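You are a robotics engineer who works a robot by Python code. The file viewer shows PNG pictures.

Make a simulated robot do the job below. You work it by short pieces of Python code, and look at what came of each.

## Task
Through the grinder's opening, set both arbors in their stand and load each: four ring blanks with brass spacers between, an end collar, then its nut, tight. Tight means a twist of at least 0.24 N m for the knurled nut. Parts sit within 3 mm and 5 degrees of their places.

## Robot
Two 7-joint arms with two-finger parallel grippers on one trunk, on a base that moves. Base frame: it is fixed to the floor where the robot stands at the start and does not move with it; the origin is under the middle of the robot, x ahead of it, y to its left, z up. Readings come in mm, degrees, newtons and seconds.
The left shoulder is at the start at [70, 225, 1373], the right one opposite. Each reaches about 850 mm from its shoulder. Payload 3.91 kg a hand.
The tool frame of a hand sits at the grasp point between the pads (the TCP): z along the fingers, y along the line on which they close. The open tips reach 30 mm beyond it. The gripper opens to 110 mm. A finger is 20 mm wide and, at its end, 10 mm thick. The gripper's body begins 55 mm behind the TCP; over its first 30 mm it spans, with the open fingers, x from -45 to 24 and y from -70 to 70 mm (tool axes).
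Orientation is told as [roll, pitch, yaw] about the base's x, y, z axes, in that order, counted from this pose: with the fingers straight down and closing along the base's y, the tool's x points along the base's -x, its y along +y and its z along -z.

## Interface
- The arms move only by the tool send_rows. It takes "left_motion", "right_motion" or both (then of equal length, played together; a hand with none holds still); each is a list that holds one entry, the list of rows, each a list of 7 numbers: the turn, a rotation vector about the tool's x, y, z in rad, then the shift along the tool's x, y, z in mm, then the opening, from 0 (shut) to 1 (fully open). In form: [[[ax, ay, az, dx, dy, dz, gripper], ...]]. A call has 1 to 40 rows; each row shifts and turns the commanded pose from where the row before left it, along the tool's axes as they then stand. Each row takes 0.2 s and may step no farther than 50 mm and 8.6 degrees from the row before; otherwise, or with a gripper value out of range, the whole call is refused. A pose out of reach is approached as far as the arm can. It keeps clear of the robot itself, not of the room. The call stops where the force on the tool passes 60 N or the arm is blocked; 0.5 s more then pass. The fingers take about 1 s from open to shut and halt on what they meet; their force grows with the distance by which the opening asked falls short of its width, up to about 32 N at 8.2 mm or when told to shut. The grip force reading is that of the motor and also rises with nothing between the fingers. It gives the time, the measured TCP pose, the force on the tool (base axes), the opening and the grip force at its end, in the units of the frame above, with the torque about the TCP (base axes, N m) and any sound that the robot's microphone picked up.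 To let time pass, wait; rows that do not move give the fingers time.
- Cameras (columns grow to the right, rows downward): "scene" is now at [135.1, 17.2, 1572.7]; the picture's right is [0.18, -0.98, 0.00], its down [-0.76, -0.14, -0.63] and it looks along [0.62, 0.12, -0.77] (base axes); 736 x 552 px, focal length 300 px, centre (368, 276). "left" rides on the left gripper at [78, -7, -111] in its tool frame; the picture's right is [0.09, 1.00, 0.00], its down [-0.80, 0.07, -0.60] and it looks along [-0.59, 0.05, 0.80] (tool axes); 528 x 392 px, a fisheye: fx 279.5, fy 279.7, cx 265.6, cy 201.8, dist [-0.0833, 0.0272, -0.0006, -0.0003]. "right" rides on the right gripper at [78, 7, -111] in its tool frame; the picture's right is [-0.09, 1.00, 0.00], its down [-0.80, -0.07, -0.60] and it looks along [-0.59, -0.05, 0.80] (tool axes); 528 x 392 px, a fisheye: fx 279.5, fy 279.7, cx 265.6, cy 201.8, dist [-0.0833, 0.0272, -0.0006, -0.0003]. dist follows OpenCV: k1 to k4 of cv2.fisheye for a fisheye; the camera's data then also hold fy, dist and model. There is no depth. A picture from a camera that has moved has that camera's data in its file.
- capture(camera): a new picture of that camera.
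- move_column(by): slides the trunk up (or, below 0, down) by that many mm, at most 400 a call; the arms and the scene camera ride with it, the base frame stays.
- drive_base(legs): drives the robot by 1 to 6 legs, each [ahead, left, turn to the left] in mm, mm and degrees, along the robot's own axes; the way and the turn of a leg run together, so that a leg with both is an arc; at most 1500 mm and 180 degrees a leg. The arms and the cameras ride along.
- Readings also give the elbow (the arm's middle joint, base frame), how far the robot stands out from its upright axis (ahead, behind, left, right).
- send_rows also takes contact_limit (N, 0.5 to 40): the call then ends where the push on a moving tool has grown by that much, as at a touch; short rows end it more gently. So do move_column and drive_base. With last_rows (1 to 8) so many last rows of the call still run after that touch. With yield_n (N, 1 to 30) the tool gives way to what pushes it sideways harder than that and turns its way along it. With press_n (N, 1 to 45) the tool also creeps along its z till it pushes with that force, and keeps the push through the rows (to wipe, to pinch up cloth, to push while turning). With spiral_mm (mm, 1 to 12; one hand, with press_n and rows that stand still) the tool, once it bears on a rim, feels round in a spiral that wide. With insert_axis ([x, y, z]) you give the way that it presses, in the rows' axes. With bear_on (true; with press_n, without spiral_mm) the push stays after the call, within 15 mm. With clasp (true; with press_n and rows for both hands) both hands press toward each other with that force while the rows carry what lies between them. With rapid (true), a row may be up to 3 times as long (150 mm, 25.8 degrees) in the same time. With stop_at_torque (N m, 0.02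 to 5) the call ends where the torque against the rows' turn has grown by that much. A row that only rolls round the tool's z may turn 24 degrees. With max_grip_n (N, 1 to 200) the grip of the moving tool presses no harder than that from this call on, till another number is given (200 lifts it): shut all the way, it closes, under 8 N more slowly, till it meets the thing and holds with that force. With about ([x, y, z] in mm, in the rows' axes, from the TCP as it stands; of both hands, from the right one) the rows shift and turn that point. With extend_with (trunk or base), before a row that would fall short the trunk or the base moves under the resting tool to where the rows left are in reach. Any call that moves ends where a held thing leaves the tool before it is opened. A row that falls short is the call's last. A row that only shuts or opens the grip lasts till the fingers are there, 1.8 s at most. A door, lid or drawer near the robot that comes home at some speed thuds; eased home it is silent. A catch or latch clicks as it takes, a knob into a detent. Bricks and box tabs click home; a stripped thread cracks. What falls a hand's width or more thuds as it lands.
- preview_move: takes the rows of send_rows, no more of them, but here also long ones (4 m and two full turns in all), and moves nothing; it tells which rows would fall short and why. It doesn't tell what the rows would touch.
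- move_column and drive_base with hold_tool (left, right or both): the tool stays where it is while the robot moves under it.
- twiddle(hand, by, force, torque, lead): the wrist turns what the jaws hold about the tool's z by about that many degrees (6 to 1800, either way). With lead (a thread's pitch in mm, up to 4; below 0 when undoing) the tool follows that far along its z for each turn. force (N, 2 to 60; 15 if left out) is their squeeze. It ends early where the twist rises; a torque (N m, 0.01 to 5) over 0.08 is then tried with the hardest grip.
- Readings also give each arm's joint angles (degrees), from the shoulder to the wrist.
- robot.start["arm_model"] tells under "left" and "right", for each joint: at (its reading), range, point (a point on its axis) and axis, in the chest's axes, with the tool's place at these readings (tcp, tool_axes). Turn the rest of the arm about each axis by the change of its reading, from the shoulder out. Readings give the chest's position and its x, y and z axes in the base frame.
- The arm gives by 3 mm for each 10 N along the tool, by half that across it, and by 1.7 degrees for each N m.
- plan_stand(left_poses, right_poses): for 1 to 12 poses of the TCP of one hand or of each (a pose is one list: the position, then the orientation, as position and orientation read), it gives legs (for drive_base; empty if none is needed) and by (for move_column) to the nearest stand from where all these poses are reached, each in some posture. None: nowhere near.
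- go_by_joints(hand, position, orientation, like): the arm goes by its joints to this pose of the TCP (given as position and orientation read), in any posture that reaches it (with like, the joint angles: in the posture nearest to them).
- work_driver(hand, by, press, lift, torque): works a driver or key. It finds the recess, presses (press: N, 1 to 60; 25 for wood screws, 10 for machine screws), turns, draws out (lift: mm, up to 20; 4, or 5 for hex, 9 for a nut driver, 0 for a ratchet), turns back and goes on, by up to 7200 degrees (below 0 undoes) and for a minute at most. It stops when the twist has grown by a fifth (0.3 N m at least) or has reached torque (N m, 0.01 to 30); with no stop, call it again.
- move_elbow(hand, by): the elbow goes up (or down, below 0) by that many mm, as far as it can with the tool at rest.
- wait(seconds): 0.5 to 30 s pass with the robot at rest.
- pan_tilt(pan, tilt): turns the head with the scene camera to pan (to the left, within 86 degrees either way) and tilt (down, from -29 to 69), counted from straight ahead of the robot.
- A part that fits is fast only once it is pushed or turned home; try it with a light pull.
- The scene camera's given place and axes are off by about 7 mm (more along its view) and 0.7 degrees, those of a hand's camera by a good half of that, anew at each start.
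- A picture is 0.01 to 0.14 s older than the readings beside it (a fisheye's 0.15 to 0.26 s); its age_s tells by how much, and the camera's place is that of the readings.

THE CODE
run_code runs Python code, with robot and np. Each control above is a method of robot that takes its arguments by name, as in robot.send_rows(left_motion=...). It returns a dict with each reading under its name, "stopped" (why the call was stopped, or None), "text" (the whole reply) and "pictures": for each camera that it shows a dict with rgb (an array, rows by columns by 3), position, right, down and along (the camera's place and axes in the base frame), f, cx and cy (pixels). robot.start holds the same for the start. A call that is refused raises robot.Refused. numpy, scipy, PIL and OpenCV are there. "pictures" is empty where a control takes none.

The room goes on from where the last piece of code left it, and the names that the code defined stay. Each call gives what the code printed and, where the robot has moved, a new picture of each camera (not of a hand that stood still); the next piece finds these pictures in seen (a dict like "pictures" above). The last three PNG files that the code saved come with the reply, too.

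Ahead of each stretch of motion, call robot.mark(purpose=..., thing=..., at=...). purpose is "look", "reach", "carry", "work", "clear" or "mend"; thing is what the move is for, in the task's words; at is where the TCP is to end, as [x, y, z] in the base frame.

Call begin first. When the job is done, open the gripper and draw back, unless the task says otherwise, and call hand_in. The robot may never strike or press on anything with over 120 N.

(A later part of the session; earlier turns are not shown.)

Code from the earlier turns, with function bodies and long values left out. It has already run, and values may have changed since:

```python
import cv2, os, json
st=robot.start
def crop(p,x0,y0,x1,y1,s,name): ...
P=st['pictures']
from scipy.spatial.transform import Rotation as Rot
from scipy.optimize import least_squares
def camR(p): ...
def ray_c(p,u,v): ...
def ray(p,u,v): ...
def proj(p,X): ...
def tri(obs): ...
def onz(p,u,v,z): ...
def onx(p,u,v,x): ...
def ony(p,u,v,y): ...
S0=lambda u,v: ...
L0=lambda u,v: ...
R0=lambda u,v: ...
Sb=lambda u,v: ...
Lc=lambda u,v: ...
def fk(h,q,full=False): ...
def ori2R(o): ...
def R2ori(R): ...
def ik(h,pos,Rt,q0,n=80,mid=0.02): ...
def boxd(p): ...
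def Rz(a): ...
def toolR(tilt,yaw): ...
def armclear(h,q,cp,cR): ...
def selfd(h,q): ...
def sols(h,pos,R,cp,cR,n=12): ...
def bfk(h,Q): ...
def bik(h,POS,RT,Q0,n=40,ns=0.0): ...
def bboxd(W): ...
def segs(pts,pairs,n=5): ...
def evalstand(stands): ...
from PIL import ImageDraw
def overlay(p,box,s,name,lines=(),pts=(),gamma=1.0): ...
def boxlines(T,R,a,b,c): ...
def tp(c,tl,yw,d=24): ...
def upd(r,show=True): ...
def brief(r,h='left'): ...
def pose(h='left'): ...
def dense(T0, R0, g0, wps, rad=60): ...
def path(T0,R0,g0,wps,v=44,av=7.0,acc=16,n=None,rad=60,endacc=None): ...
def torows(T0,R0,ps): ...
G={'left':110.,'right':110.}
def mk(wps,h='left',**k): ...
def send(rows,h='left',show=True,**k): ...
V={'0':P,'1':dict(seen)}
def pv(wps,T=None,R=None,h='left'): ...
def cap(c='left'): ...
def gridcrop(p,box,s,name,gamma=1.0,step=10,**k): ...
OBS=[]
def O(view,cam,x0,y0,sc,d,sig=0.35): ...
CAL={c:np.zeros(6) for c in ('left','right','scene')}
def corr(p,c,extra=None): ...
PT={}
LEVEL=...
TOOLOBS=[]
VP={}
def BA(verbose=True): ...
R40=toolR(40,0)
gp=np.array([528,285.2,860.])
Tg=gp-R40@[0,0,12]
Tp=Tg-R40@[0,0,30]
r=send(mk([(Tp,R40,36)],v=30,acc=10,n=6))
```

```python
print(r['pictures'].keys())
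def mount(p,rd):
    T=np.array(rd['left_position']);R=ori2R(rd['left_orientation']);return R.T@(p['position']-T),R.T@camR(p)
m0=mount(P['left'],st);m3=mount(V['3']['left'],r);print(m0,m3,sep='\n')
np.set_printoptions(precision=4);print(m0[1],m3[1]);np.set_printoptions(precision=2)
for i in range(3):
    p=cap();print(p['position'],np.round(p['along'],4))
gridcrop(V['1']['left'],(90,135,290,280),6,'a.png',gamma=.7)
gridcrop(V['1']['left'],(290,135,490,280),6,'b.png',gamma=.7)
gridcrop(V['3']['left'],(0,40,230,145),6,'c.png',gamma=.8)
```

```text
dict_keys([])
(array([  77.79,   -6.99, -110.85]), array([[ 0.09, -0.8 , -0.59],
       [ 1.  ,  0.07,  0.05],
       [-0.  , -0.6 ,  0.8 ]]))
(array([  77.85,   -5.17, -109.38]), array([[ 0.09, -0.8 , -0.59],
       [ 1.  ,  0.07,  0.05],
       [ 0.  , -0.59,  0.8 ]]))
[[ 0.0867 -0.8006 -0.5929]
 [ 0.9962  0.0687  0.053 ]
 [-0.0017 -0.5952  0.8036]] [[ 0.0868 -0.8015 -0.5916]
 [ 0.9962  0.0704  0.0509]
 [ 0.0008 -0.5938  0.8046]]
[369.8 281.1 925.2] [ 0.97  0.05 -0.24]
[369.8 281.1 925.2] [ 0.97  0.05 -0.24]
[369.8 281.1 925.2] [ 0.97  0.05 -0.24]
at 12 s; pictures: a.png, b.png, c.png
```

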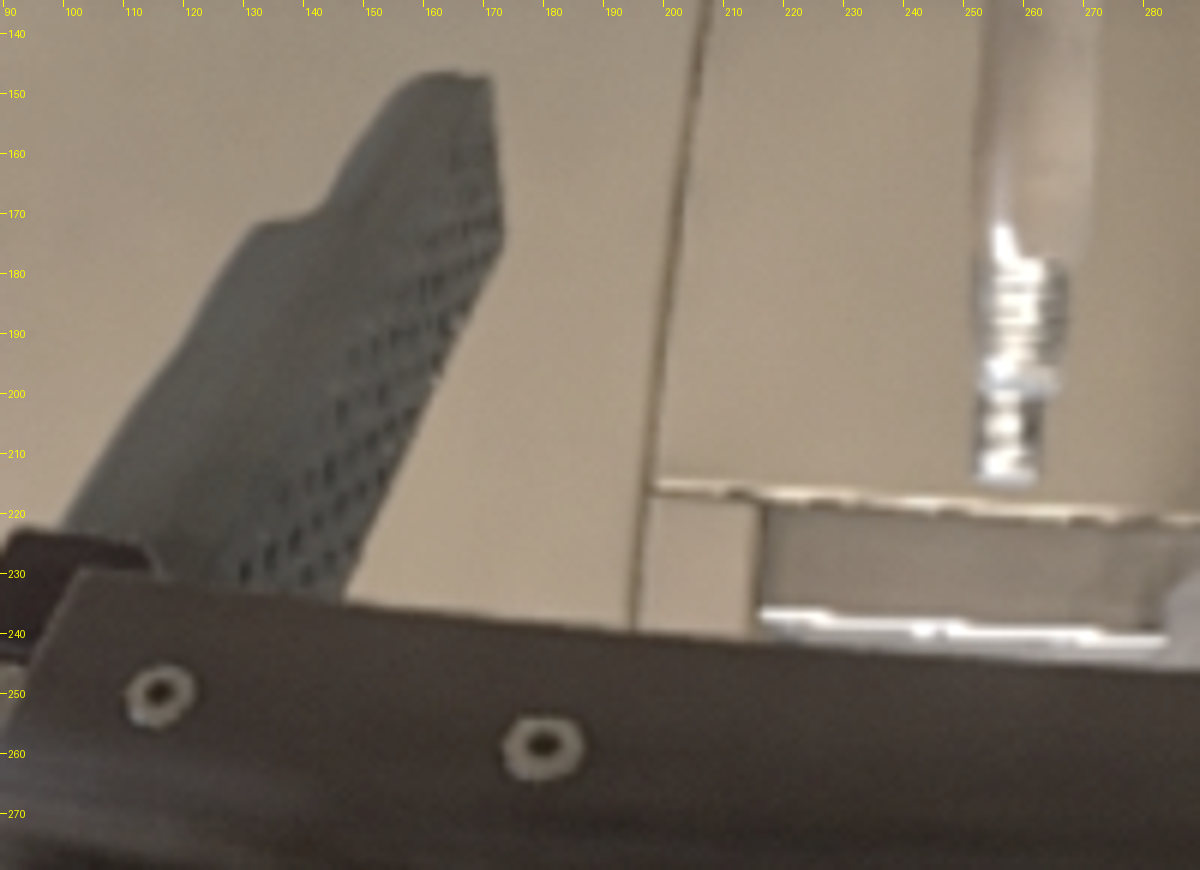

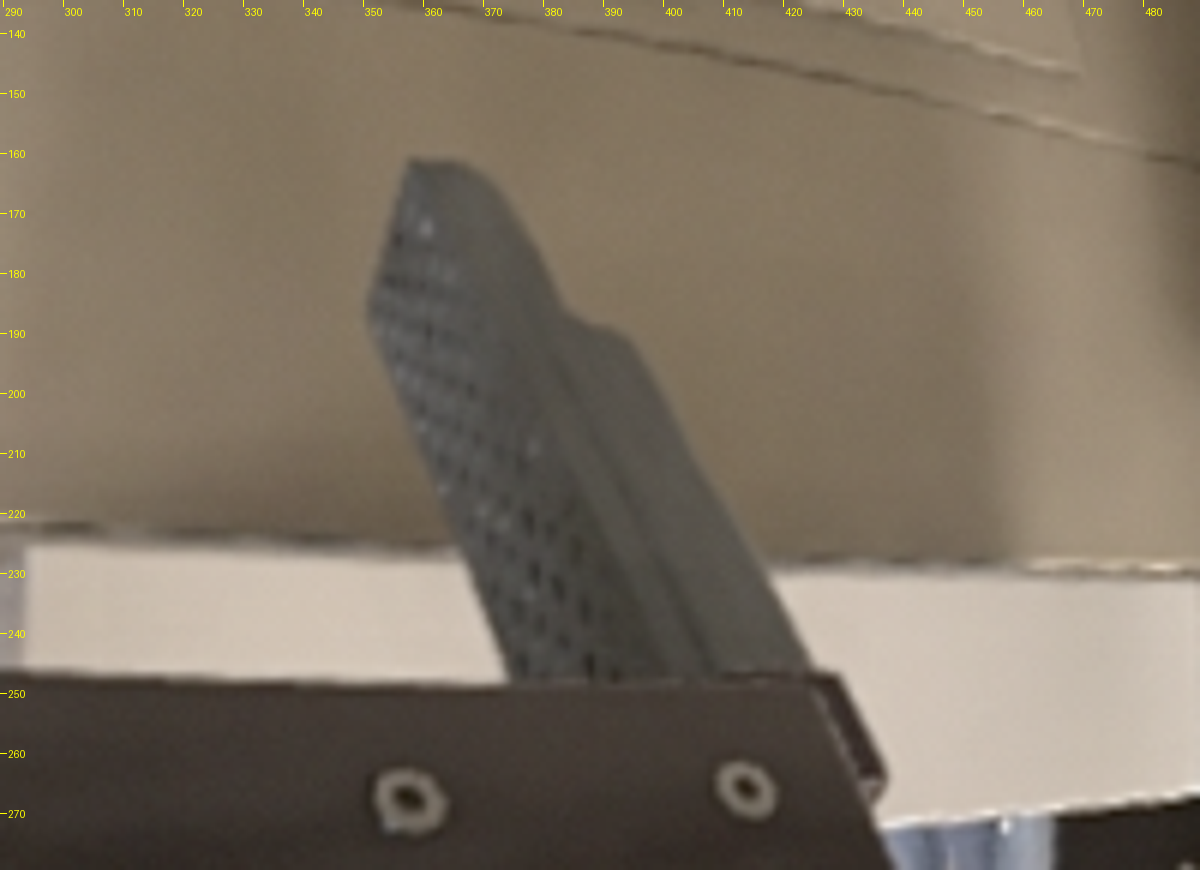

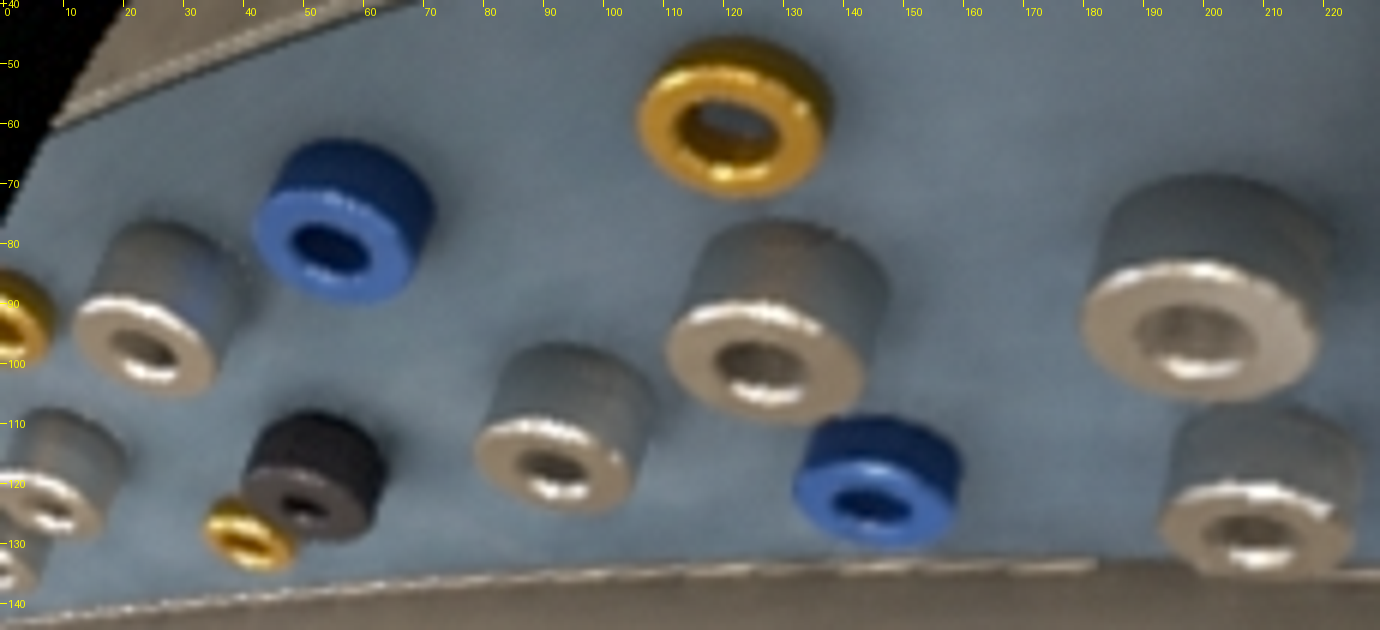

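```python
c=robot.capture(camera='left');print(c.keys());print(c['text'])
print(open('pics/'+sorted(f for f in os.listdir('pics') if f.endswith('left.json'))[-1]).read())
Tr=np.array(st['right_position']);Rr=ori2R(st['right_orientation']);p=P['right']
np.set_printoptions(precision=4);print(Rr.T@(p['position']-Tr),Rr.T@camR(p))
rd={'left_position':[465.6, 287.4, 951.1],'left_orientation':[-0.2, -39.8, 0.3]};print(mount(V['2']['left'],rd))
rd={'left_position':[465.4, 287.2, 950.8],'left_orientation':[-0.1, -40.3, 0.0]};print(mount(V['1']['left'],rd))
np.set_printoptions(precision=2)
```

```text
dict_keys(['stopped', 'text', 'taken', 'pictures'])
taken
{"position": [369.8, 281.1, 925.2], "right": [-0.0628, 0.9962, -0.0604], "down": [0.2342, 0.0734, 0.9694], "along": [0.9701, 0.0466, -0.238], "f": 279.5, "cx": 265.6, "cy": 201.8, "fy": 279.7, "dist": [-0.0833, 0.0272, -0.0006, -0.0003], "model": "fisheye", "age_s": 0.19}
[  78.7848    6.0418 -111.9734] [[-0.088  -0.8001 -0.5933]
 [ 0.9961 -0.071  -0.052 ]
 [-0.0005 -0.5956  0.8033]]
(array([  78.0713,   -5.5015, -111.7556]), array([[ 0.0878, -0.8014, -0.5916],
       [ 0.9961,  0.0712,  0.0514],
       [ 0.0009, -0.5938,  0.8046]]))
(array([  78.3763,   -5.9938, -111.038 ]), array([[ 0.088 , -0.8019, -0.591 ],
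       [ 0.9961,  0.0699,  0.0535],
       [-0.0016, -0.5934,  0.8049]]))
at 12 s; pictures: none, as the robot has not moved
```

```python
pa=np.radians(36.45);c5,s5=np.cos(np.radians(5)),np.sin(np.radians(5))
al=np.array([-np.sin(pa)*c5,np.sin(pa)*s5,np.cos(pa)]);rt=np.array([s5,c5,0]);MR=np.array([rt,np.cross(al,rt),al]).T;MP=np.array([77.9,-6.6,-111.1])
TC=dict(P['left']);TC.pop('rgb');TC['position']=MP;TC['right'],TC['down'],TC['along']=MR.T
def tcp_of(p):
    R=camR(p)@MR.T;return np.array(p['position'])-R@MP,R
# tool features: name, y (number or ('a',sign)), u,v,sigma
z_=lambda x0,y0,sc,u,v:(x0+u/sc-.5,y0+v/sc-.5)
TF=[('near',-55.05,*z_(90,135,6,492,74),.5),('near',55.05,*z_(290,135,6,409,157),.5),('far',-55.05,*z_(90,135,6,505,245),.8),('far',55.05,*z_(290,135,6,366,312),.8),
('near',-18.2,*z_(180,20,5,265,649),.5),('near',18.2,*z_(180,20,5,592,678),.5),('far',18.2,*z_(180,20,5,571,815),.8),
('scr',('a',-1),*z_(90,135,6,159,694),.25),('scr',('b',-1),*z_(90,135,6,543,747),.25),('scr',('b',1),*z_(290,135,6,409,799),.25),('scr',('a',1),*z_(290,135,6,746,789),.25)]
TX=np.array([10,30,-10,30,21,-60,45,25.])
O('3','left',0,40,6,dict(B1=(1254,535),B2=(1198,332),B3=(764,362),B4=(553,467),B5=(145,347),B6=(45,507),S1=(732,128),S2=(247,543),C1=(874,505),C2=(334,247),N1=(302,505)))
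O('3','left',180,20,5,dict(A1fl=(459,388),hFR=(305,218),hFL=(643,243)),.5)
def BA(verbose=True,show=None):
    global TX
    names=sorted({o[2] for o in OBS});views=sorted({o[:2] for o in OBS});cams=['left','right','scene']
    for k in names:
        if k not in PT: PT[k]=tri([(corr(V[o[0]][o[1]],o[1]),o[3],o[4]) for o in OBS if o[2]==k])[0]
    x0=np.r_[TX,np.concatenate([CAL[c] for c in cams]),np.concatenate([VP.get(v,np.zeros(6)) for v in views]),np.concatenate([PT[k] for k in names])]
    grp={v:[o for o in OBS if o[:2]==v] for v in views};ix={k:i for i,k in enumerate(names)}
    def res(xx,det=False):
        tx=xx[:8];x=xx[8:]
        C=dict(zip(cams,x[:18].reshape(3,6)));W=x[18:18+6*len(views)].reshape(-1,6);X=x[18+6*len(views):].reshape(-1,3);r=[];D=[]
        for i,v in enumerate(views):
            p=corr(V[v[0]][v[1]],v[1],C[v[1]]+W[i]);g=grp[v]
            e=proj(p,X[[ix[o[2]] for o in g]])-np.array([o[3:5] for o in g]);D.append((v,g,e))
            r.append((e/np.array([o[5] for o in g])[:,None]).ravel());r.append(W[i]/[.6,.6,.6,.08,.08,.08])
        xz=dict(near=tx[0:2],far=tx[2:4],scr=tx[4:6]);ab=dict(a=tx[6],b=tx[7])
        Xt=[[xz[n][0],y if not isinstance(y,tuple) else ab[y[0]]*y[1],xz[n][1]] for n,y,u,v,sg in TF]
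        et=proj(corr(TC,'left',C['left']),Xt)-np.array([t[2:4] for t in TF]);r.append((et/np.array([t[4] for t in TF])[:,None]).ravel())
        r.append((tx[:6]-[9.5,29.7,-9.5,29.7,20,-60])/[.7,.7,.7,.7,5,5]);r.append([(tx[0]+tx[2])/.3,(tx[1]-tx[3])/.3])
        for c in cams: r.append(C[c]/([5,5,8,.5,.5,.5] if c=='scene' else [2.5,2.5,4,.3,.3,.3]))
        for L in LEVEL.values():
            z=np.array([X[ix[k],2] for k in L if k in ix])
            if len(z)>1: r.append((z-z.mean())/.15)
        return (D,et) if det else np.concatenate(r)
    so=least_squares(res,x0,loss='soft_l1',f_scale=2);TX=so.x[:8];x=so.x[8:]
    for c,a in zip(cams,x[:18].reshape(3,6)): CAL[c]=a
    for v,a in zip(views,x[18:18+6*len(views)].reshape(-1,6)): VP[v]=a
    for k,a in zip(names,x[18+6*len(views):].reshape(-1,3)): PT[k]=a
    sd=np.sqrt(np.diag(np.linalg.inv(so.jac.T@so.jac)))[8:]
    if verbose:
        for i,c in enumerate(cams): print(c,CAL[c],'+-',sd[6*i:6*i+6])
        D,et=res(so.x,True);print('tool',TX,et.round(1).tolist())
        for v,g,e in D: print(v,'rms %.2f'%np.sqrt((e**2).mean()),VP[v],[(o[2],a.round(1).tolist()) for o,a in zip(g,e) if np.abs(a).max()>2.5*o[5]])
        S=sd[18+6*len(views):].reshape(-1,3)
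        print('; '.join('%s %s'%(k,PT[k].round(1).tolist()) for k in (show or names))); print({k:S[ix[k]].round(1).tolist() for k in ('A1','B2','H1','H2') if k in ix})
BA()
def vw(v,c='left'): return corr(V[v][c],c,CAL[c]+VP.get((v,c),0))
def circ(c,r,n=49,R=np.eye(3)):
    a=np.linspace(0,2*np.pi,n);return np.array(c)+np.stack([r*np.cos(a),r*np.sin(a),0*a],1)@R.T
p=vw('3');L=[]
for k,ro,ri,h in (('B2',15,7,16),('B3',15,7,16),('B1',15,7,16),('S1',12.5,7,6),('C1',13.5,7,10),('C2',13.5,7,10),('N1',15,5,16),('A1fl',13,6.3,10)):
    L+=[(circ(PT[k],ro),'red'),(circ(PT[k],ri),'red'),(circ(PT[k]-[0,0,h],ro),'lime')]
overlay(p,(30,35,320,145),5,'a.png',L,gamma=.8)
```

```text
left [ 0.06 -1.66 -1.1  -0.54  0.13  0.14] +- [0.34 0.56 0.65 0.14 0.11 0.06]
right [ 1.93 -0.57  5.35  0.06  0.6   0.39] +- [1.79 1.6  1.6  0.21 0.23 0.14]
scene [-3.03 -5.05 -1.03 -0.12  0.44  0.22] +- [2.8  2.87 2.13 0.2  0.19 0.12]
tool [  9.52  29.53  -9.52  29.51  22.17 -62.65  45.71  25.08] [[-0.2, 0.1], [-0.0, 0.2], [0.2, -0.6], [-0.3, 0.6], [1.1, 0.2], [-0.1, -0.7], [-0.5, -0.2], [-0.0, 0.1], [0.0, -0.1], [-0.0, 0.1], [-0.0, -0.0]]
('0', 'left') rms 0.21 [ 0.24  0.29 -0.04 -0.07  0.01 -0.04] []
('0', 'right') rms 0.50 [ 0.1  -0.03  0.1   0.    0.03  0.02] [('hFR', [2.1, 0.6])]
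('1', 'left') rms 0.19 [ 0.3  -1.23  0.2   0.04  0.02  0.04] []
('1', 'scene') rms 0.19 [-0.03 -0.29 -0.11  0.02  0.02 -0.  ] []
('2', 'scene') rms 0.18 [-0.01  0.22  0.1  -0.02 -0.01  0.01] [('tFR', [1.0, 0.2])]
('3', 'left') rms 0.14 [-0.85  0.73 -0.48 -0.01 -0.04 -0.02] []
A1 [530.5, 288.2, 934.1]; A1fl [530.3, 287.9, 811.4]; A2 [594.2, 288.5, 934.1]; A2fl [594.2, 288.5, 811.4]; B1 [615.7, 231.1, 795.2]; B2 [555.1, 230.2, 795.2]; B3 [559.7, 159.8, 795.2]; B4 [587.2, 102.3, 795.2]; B5 [528.8, 33.4, 795.2]; B6 [576.5, -55.8, 795.2]; B7 [600.5, -116.0, 795.2]; B8 [569.7, -176.9, 795.2]; C1 [617.7, 157.6, 789.2]; C2 [521.3, 88.7, 789.2]; H1 [803.6, 520.7, 1000.9]; H2 [804.5, 401.0, 1000.9]; N1 [593.5, 27.0, 794.6]; N2 [520.4, -77.3, 794.7]; S1 [515.9, 167.5, 784.6]; S2 [625.2, -25.4, 784.6]; S3 [522.3, -22.4, 784.6]; S4 [537.5, -127.0, 784.6]; S5 [598.2, -228.6, 784.6]; S6 [533.1, -228.5, 784.6]; chuck [939.1, 579.6, 1049.1]; hFL [506.4, 310.0, 799.9]; hFR [507.5, 265.3, 799.9]; sBL [835.5, 576.6, 1000.9]; sBR [839.0, 347.0, 1000.9]; sFL [770.5, 576.1, 1000.9]; sFR [773.2, 344.7, 1000.9]; tFL [589.6, 604.0, 985.4]; tFR [593.1, 326.5, 983.3]; tLtop [668.8, 609.7, 968.7]; tRtop [700.6, 330.0, 988.0]
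{'A1': [0.9, 0.6, 0.9], 'B2': [1.1, 0.6, 1.1], 'H1': [3.0, 2.2, 2.6], 'H2': [2.9, 1.8, 2.6]}
at 12 s; pictures: a.png
```

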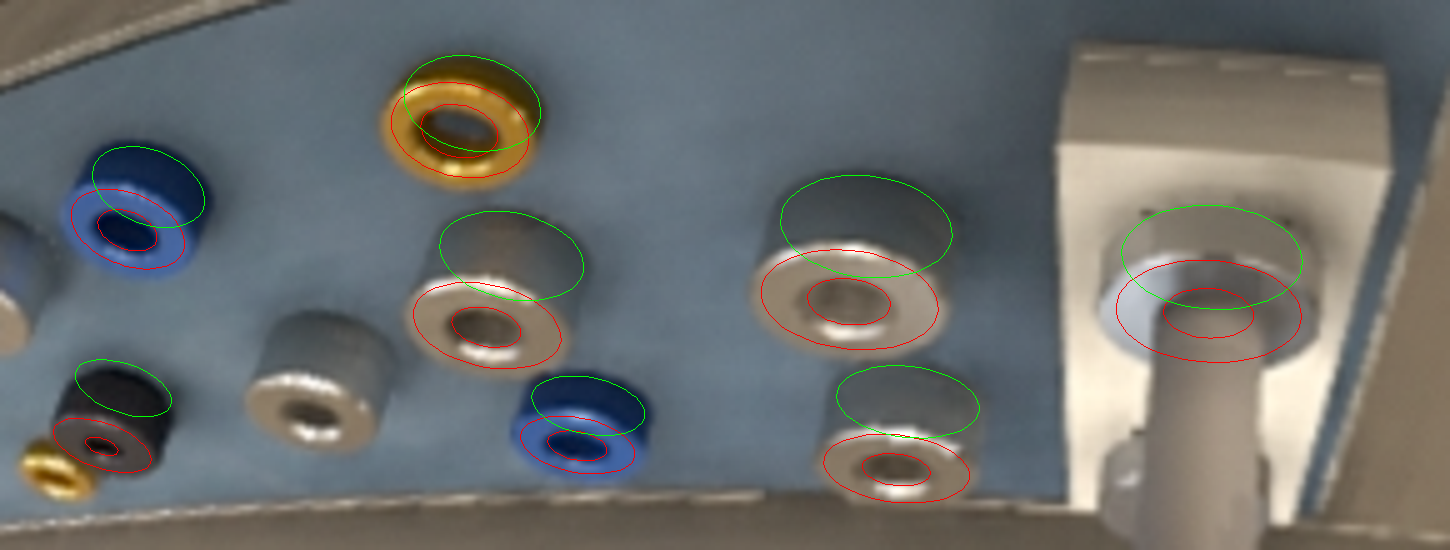

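```python
def tcp_true(pc):
    tc=corr(TC,'left');R=camR(pc)@camR(tc).T;return np.array(pc['position'])-R@tc['position'],R
T,R=tcp_true(vw('3'));print(T,R2ori(R))
# shaft silhouette check
for (ul,ur,v) in ((395,512,520),(370,497,800),(362,488,1050)):
    a=onx(vw('3'),*z_(180,20,5,ul,v),530.3);b=onx(vw('3'),*z_(180,20,5,ur,v+8),530.3);print((a+b)/2,np.linalg.norm(a-b))
def go(wps,T0=None,R0=None,v=44,av=7,acc=16,n=None,rad=60,endacc=None,tail=(),show=True,**k):
    global CMD
    if T0 is None: T0,R0=CMD
    ps=path(T0,R0,G['left'],wps,v=v,av=av,acc=acc,n=n,rad=rad,endacc=endacc)
    ps+=[(ps[-1][0],ps[-1][1],g) for g in tail]
    r=send(torows(T0,R0,ps),show=show,**k)
    CMD=(ps[-1][0],ps[-1][1]) if not r['stopped'] else pose()
    if show: print('   err vs cmd',pose()[0]-ps[-1][0],np.degrees(Rot.from_matrix(pose()[1]@ps[-1][1].T).as_rotvec()))
    return r
gp=np.array([530.3,288.0,858.]);Tg=gp-R40@[0,0,12]
robot.mark(purpose='reach',thing='near arbor',at=Tg.round(1).tolist())
r=go([(Tg,R40,26)],T,R,v=15,acc=8,tail=(0,))
```

```text
[500.61 286.09 890.77] [ -0.36 -39.9   -0.04]
[530.3  288.35 833.81] 15.546733139770312
[530.3  287.94 873.11] 15.539715240077854
[530.3  288.7  903.71] 14.816095082479784
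t 14.0 stop None | pos [521.5, 287.9, 867.8] ori [0.0, -40.2, 0.1] F [0.0, -0.3, 1.4] M [-0.01, 0.02, -0.01] w 15.3 gf 32.1
   q [-29.7, 47.5, -19.4, 101.8, 11.2, -32.3, 55.8] elbow [156.9, 459.4, 1216.2] chest [68.8, 26.8, 1408.4]
   >> left joints allow a turn about the tool's z of: [260.0, -170.0]
   err vs cmd [-1.09 -0.1   0.61] [ 0.  -0.2  0.1]
at 14 s; pictures: scene, left
```

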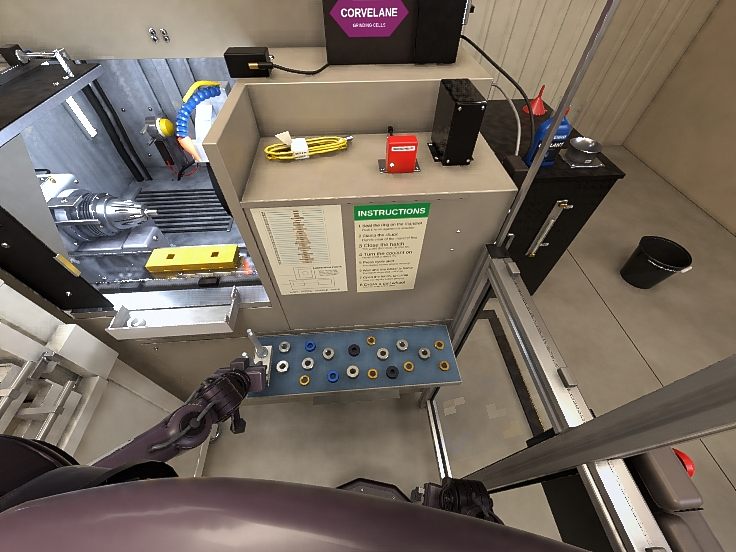

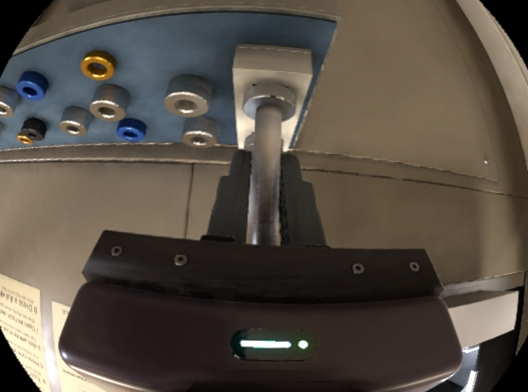

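```python
V['4']={'left':cap()}
off=-R40@[0,0,12]
wps=[(np.array([530.3,288,915])+off,R40,0,20),(np.array([540,305,1085])+off,R40,0,70),(np.array([680,470,1135])+off,R40,0,80),(np.array([800,520,1120])+off,R40,0,25),(np.array([802,520.5,1098])+off,R40,0)]
def prev(wps,T0=None,R0=None,**k):
    if T0 is None: T0,R0=CMD
    rows=torows(T0,R0,path(T0,R0,G['left'],wps,**k));t=robot.preview_move(left_motion=[rows])['text'];print(len(rows),t);return 'every row' in t
if prev(wps,v=40,acc=8):
    robot.mark(purpose='carry',thing='near arbor to the left socket of the stand',at=wps[-1][0].round(1).tolist())
    r=go(wps,v=40,acc=8)
    V['5']={'left':cap()}
    gridcrop(V['5']['left'],(60,0,400,170),4,'a.png')
gridcrop(V['4']['left'],(60,35,340,175),5,'b.png',gamma=.8)
```

```text
20 every row is in reach
t 19.1 stop None | pos [791.0, 520.7, 1110.9] ori [0.4, -40.1, 0.0] F [-0.6, 0.0, -2.1] M [0.01, 0.02, 0.04] w 15.3 gf 32.0
   q [-60.5, 112.9, 19.4, 65.2, -14.0, 11.7, 117.8] elbow [365.6, 466.0, 1452.2] chest [72.4, 28.7, 1407.0]
   >> left joints allow a turn about the tool's z of: [340.0, -60.0]
   err vs cmd [-3.29  0.2   3.71] [ 0.31 -0.1   0.26]
at 19 s; pictures: scene, left, a.png, b.png
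```

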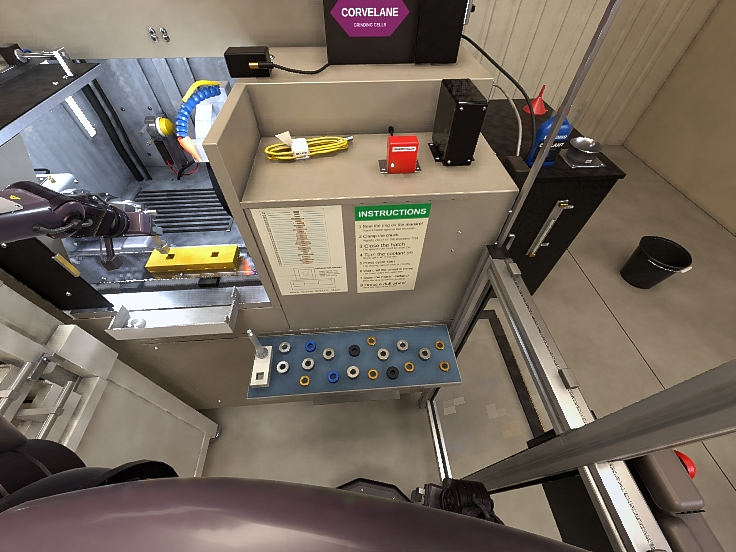

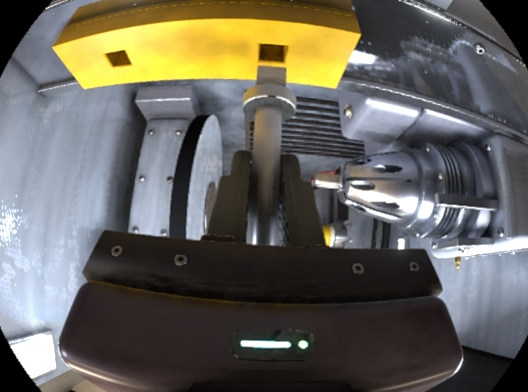

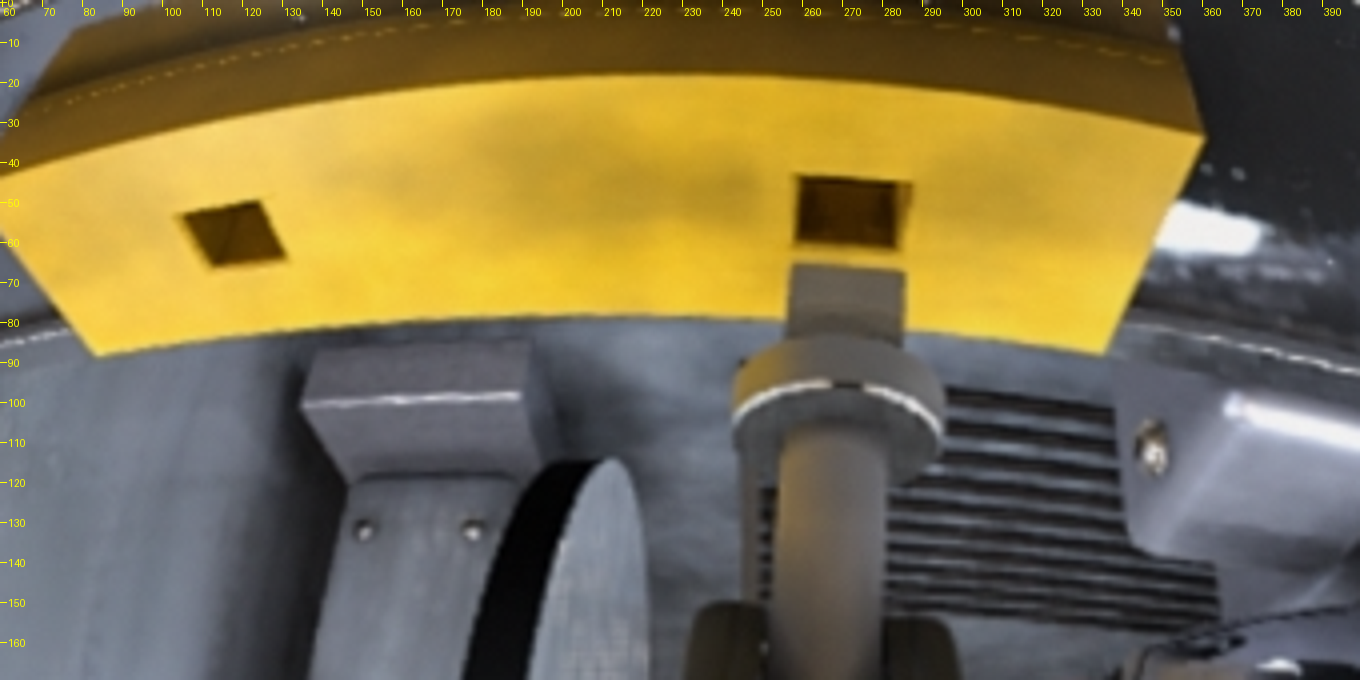

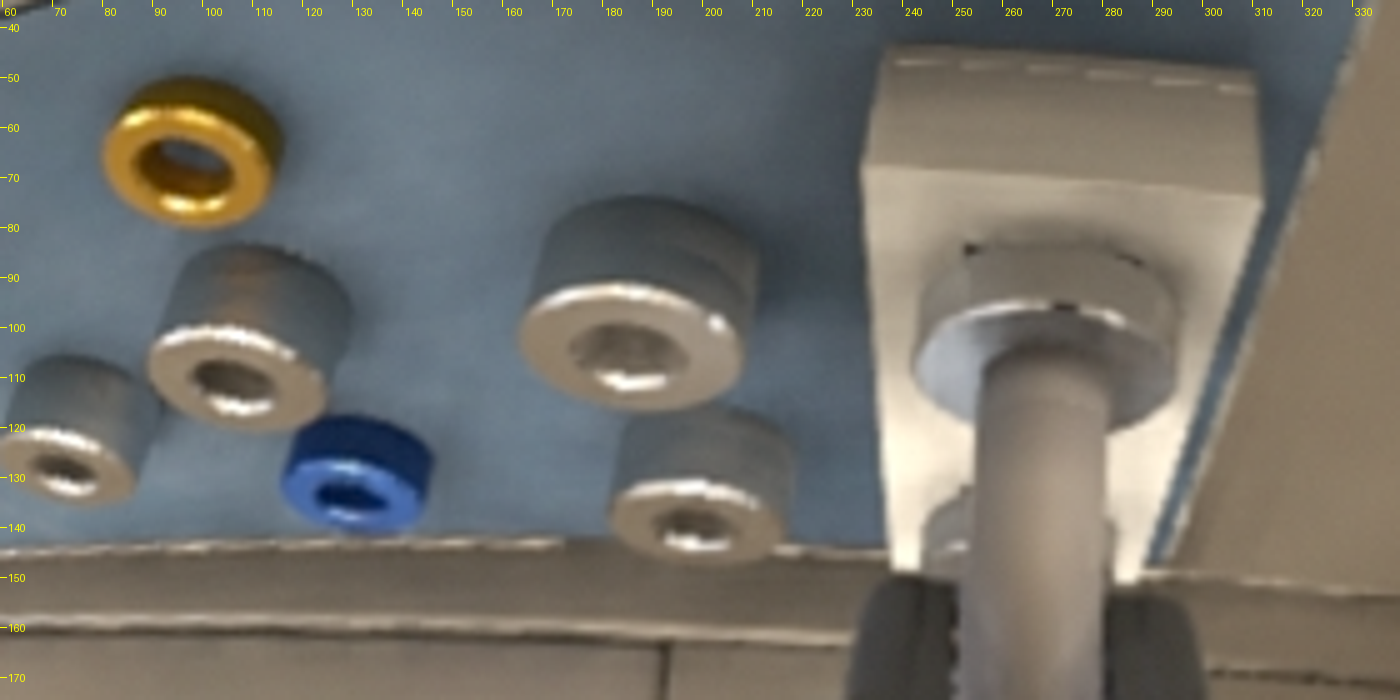

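```python
print(tcp_of(V['5']['left'])[0],R2ori(tcp_of(V['5']['left'])[1]),CMD[0]);print(tcp_of(V['4']['left'])[0],R2ori(tcp_of(V['4']['left'])[1]))
V['5']['scene']=seen['scene']
gridcrop(V['5']['left'],(230,30,310,130),11,'a.png',gamma=.8)
gridcrop(V['5']['left'],(40,20,150,100),10,'b.png',gamma=.8)
gridcrop(V['5']['scene'],(130,205,250,285),10,'c.png')
```

```text
[ 791.78  520.59 1109.63] [  0.4  -40.05   0.05] [ 794.29  520.5  1107.19]
[521.73 288.31 868.72] [ -0.06 -40.29   0.28]
at 19 s; pictures: a.png, b.png, c.png
```

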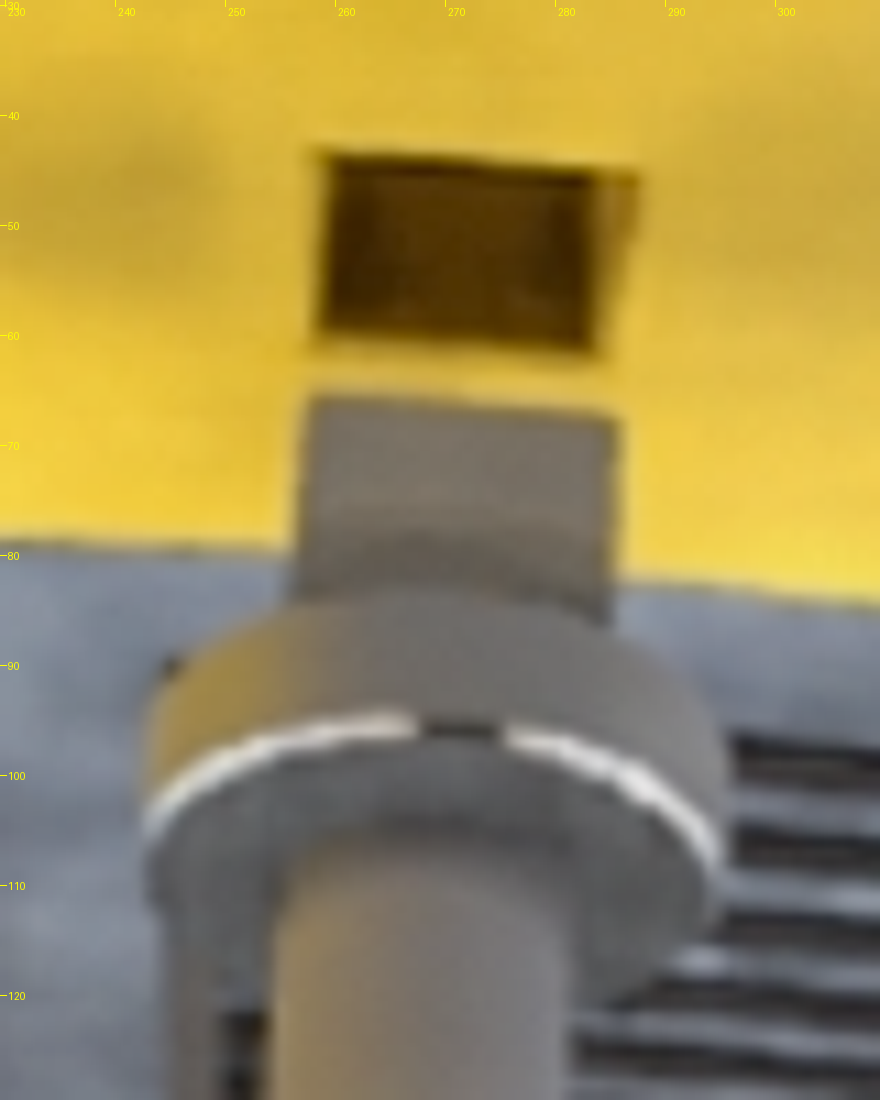

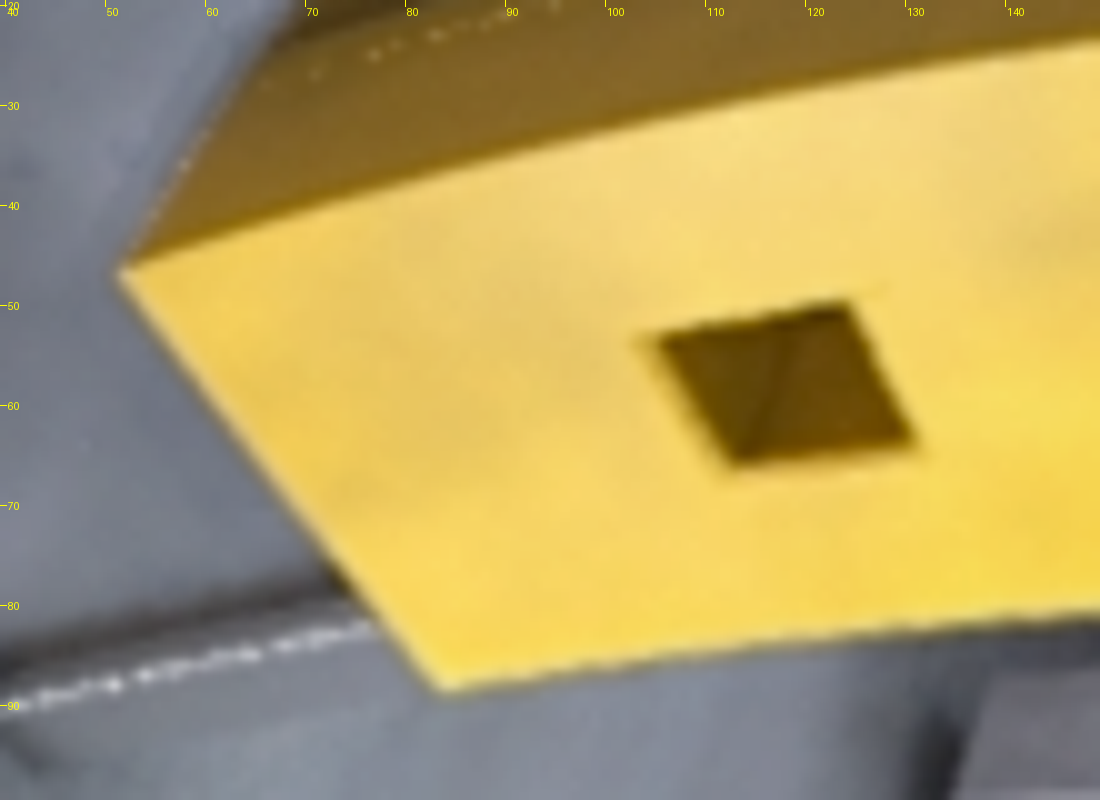

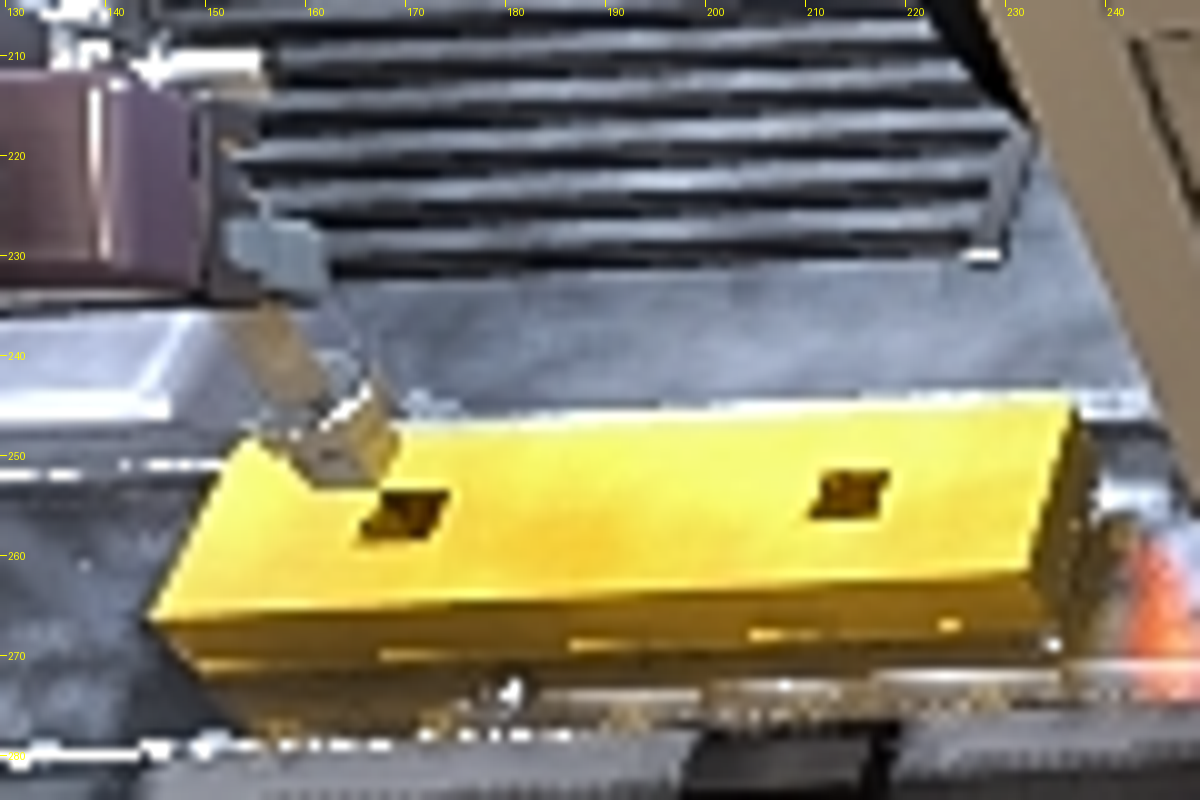

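```python
O('4','left',60,35,5,dict(B1=(697,524),B2=(632,349),B3=(238,381),B4=(62,468),S1=(189,168),C1=(354,494),A1fl=(1047,372),hFR=(861,167),hFL=(1265,203)),.4)
O('5','left',230,30,11,dict(H1=(464,265)),.3)
O('5','left',40,20,10,dict(H2=(783,393),sFR=(115,270),sBR=(440,697)),.3)
O('5','left',60,0,4,dict(sFL=(1206,137),sBL=(1105,355)),.35)
O('5','scene',130,205,10,dict(H1=(404,515),H2=(849,494),sFL=(146,621),sFR=(1026,569),sBR=(1071,398),sBL=(245,436)))
BA(show=['A1','A1fl','A2','A2fl','B2','H1','H2','sFL','sFR','sBL','sBR'])
T4,R4=tcp_true(vw('4'));T5,R5=tcp_true(vw('5'));print(T4,R2ori(R4),T5,R2ori(R5))
fl=R4.T@(PT['A1fl']-T4);axl=R4.T@[0,0,1];print('flange in tool',fl,axl)
fw=T5+R5@fl;aw=R5@axl;print('flange now',fw,aw)
p=vw('5')
for uv in ((305,147),(643,172),(303,357),(612,372)): print('rim',onz(p,*z_(230,30,11,*uv),PT['H1'][2]))
for hw in (8,8.5,9):
    print(hw,[onx(p,*z_(230,30,11,*uv),fw[0]-hw) for uv in ((306,396),(621,414))])
```

```text
left [ 0.08 -1.81 -1.21 -0.59  0.12  0.15] +- [0.31 0.53 0.63 0.13 0.1  0.05]
right [ 2.18 -0.26  4.92  0.01  0.6   0.39] +- [1.76 1.58 1.52 0.21 0.23 0.13]
scene [-2.06 -3.97 -1.93 -0.02  0.36  0.23] +- [2.28 2.6  1.72 0.17 0.15 0.1 ]
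tool [  9.55  29.53  -9.53  29.51  22.25 -62.65  45.75  25.1 ] [[-0.1, 0.2], [-0.0, 0.2], [0.2, -0.6], [-0.3, 0.6], [1.1, 0.3], [-0.1, -0.7], [-0.5, -0.1], [-0.0, 0.1], [0.0, -0.1], [-0.0, 0.1], [-0.0, -0.0]]
('0', 'left') rms 0.21 [ 0.4   0.39 -0.26 -0.07  0.   -0.06] []
('0', 'right') rms 0.50 [ 0.12 -0.01  0.09  0.    0.03  0.02] [('hFR', [2.1, 0.4])]
('1', 'left') rms 0.20 [ 0.4  -0.55  0.23  0.02  0.02  0.02] []
('1', 'scene') rms 0.21 [-0.04 -0.32 -0.09  0.03  0.03 -0.  ] []
('2', 'scene') rms 0.19 [-0.02  0.19  0.09 -0.01 -0.01  0.02] [('tFR', [1.0, 0.2])]
('3', 'left') rms 0.18 [-0.74  1.54 -0.41 -0.02 -0.04 -0.03] []
('4', 'left') rms 0.26 [-0.1  -0.73  0.09 -0.01  0.02  0.02] []
('5', 'left') rms 0.13 [-0.19 -0.29 -0.07  0.04 -0.01  0.03] []
('5', 'scene') rms 0.23 [ 0.03  0.07 -0.01 -0.02 -0.   -0.01] []
A1 [530.5, 288.3, 934.9]; A1fl [530.4, 288.2, 812.4]; A2 [594.2, 288.6, 934.9]; A2fl [594.3, 288.6, 812.4]; B2 [555.2, 230.3, 796.1]; H1 [803.4, 521.0, 1002.6]; H2 [804.5, 401.3, 1002.6]; sFL [769.2, 575.8, 1002.7]; sFR [772.6, 345.3, 1002.6]; sBL [835.9, 576.9, 1002.6]; sBR [839.2, 346.6, 1002.7]
{'A1': [0.8, 0.5, 0.7], 'B2': [0.9, 0.5, 0.9], 'H1': [1.1, 0.7, 0.9], 'H2': [1.1, 0.6, 0.9]}
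[521.66 288.21 868.  ] [ -0.03 -40.29   0.26] [ 791.65  520.34 1109.29] [  0.43 -40.02   0.01]
flange in tool [29.33  0.02 48.05] [-0.65 -0.   -0.76]
flange now [ 800.08  520.72 1053.64] [ 0.   -0.01  1.  ]
rim [ 793.18  510.32 1002.64]
rim [ 792.72  531.08 1002.64]
rim [ 814.18  511.24 1002.64]
rim [ 812.96  531.75 1002.64]
8 [array([ 792.08,  511.84, 1025.77]), array([ 792.08,  529.72, 1025.02])]
8.5 [array([ 791.58,  511.84, 1026.21]), array([ 791.58,  529.65, 1025.47])]
9 [array([ 791.08,  511.84, 1026.65]), array([ 791.08,  529.59, 1025.91])]
at 19 s; pictures: none, as the robot has not moved
```

```python
Rp=ori2R([-0.03,-40.29,0.0])
seat=PT['H1']+[0,0,10];Tt=seat-Rp@fl;print(Tt)
robot.mark(purpose='carry',thing='near arbor into the left socket',at=Tt.round(1).tolist())
r=go([(Tt+[0,0,27],Rp,0,4),(Tt+[0,0,-2.5],Rp,0)],T5,R5,v=4,acc=4,contact_limit=6)
V['6']={'left':cap()};print(tcp_of(V['6']['left'])[0])
gridcrop(V['6']['left'],(190,30,350,160),7,'a.png',gamma=.8)
```

```text
[ 794.72  521.   1068.25]
t 21.4 stop None | pos [794.7, 520.0, 1081.8] ori [-0.4, -40.5, -0.1] F [1.6, 0.2, -3.6] M [-0.03, -0.07, -0.03] w 15.3 gf 32.0
   q [-65.9, 125.0, -1.1, 61.3, 8.9, 12.2, 140.0] elbow [409.7, 426.4, 1463.1] chest [72.9, 29.2, 1409.9]
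   >> left hand out of reach, approached as far as the arm can: row 9 (row 9: joint 1 at its end (1 is at the shoulder); short by 3.0 mm and 0.0 degrees)
   >> left joints allow a turn about the tool's z of: [310.0, -40.0]
   err vs cmd [-0.02 -1.   16.05] [-0.28 -0.21 -0.34]
[ 794.53  521.36 1083.16]
at 21 s; pictures: scene, left, a.png
```

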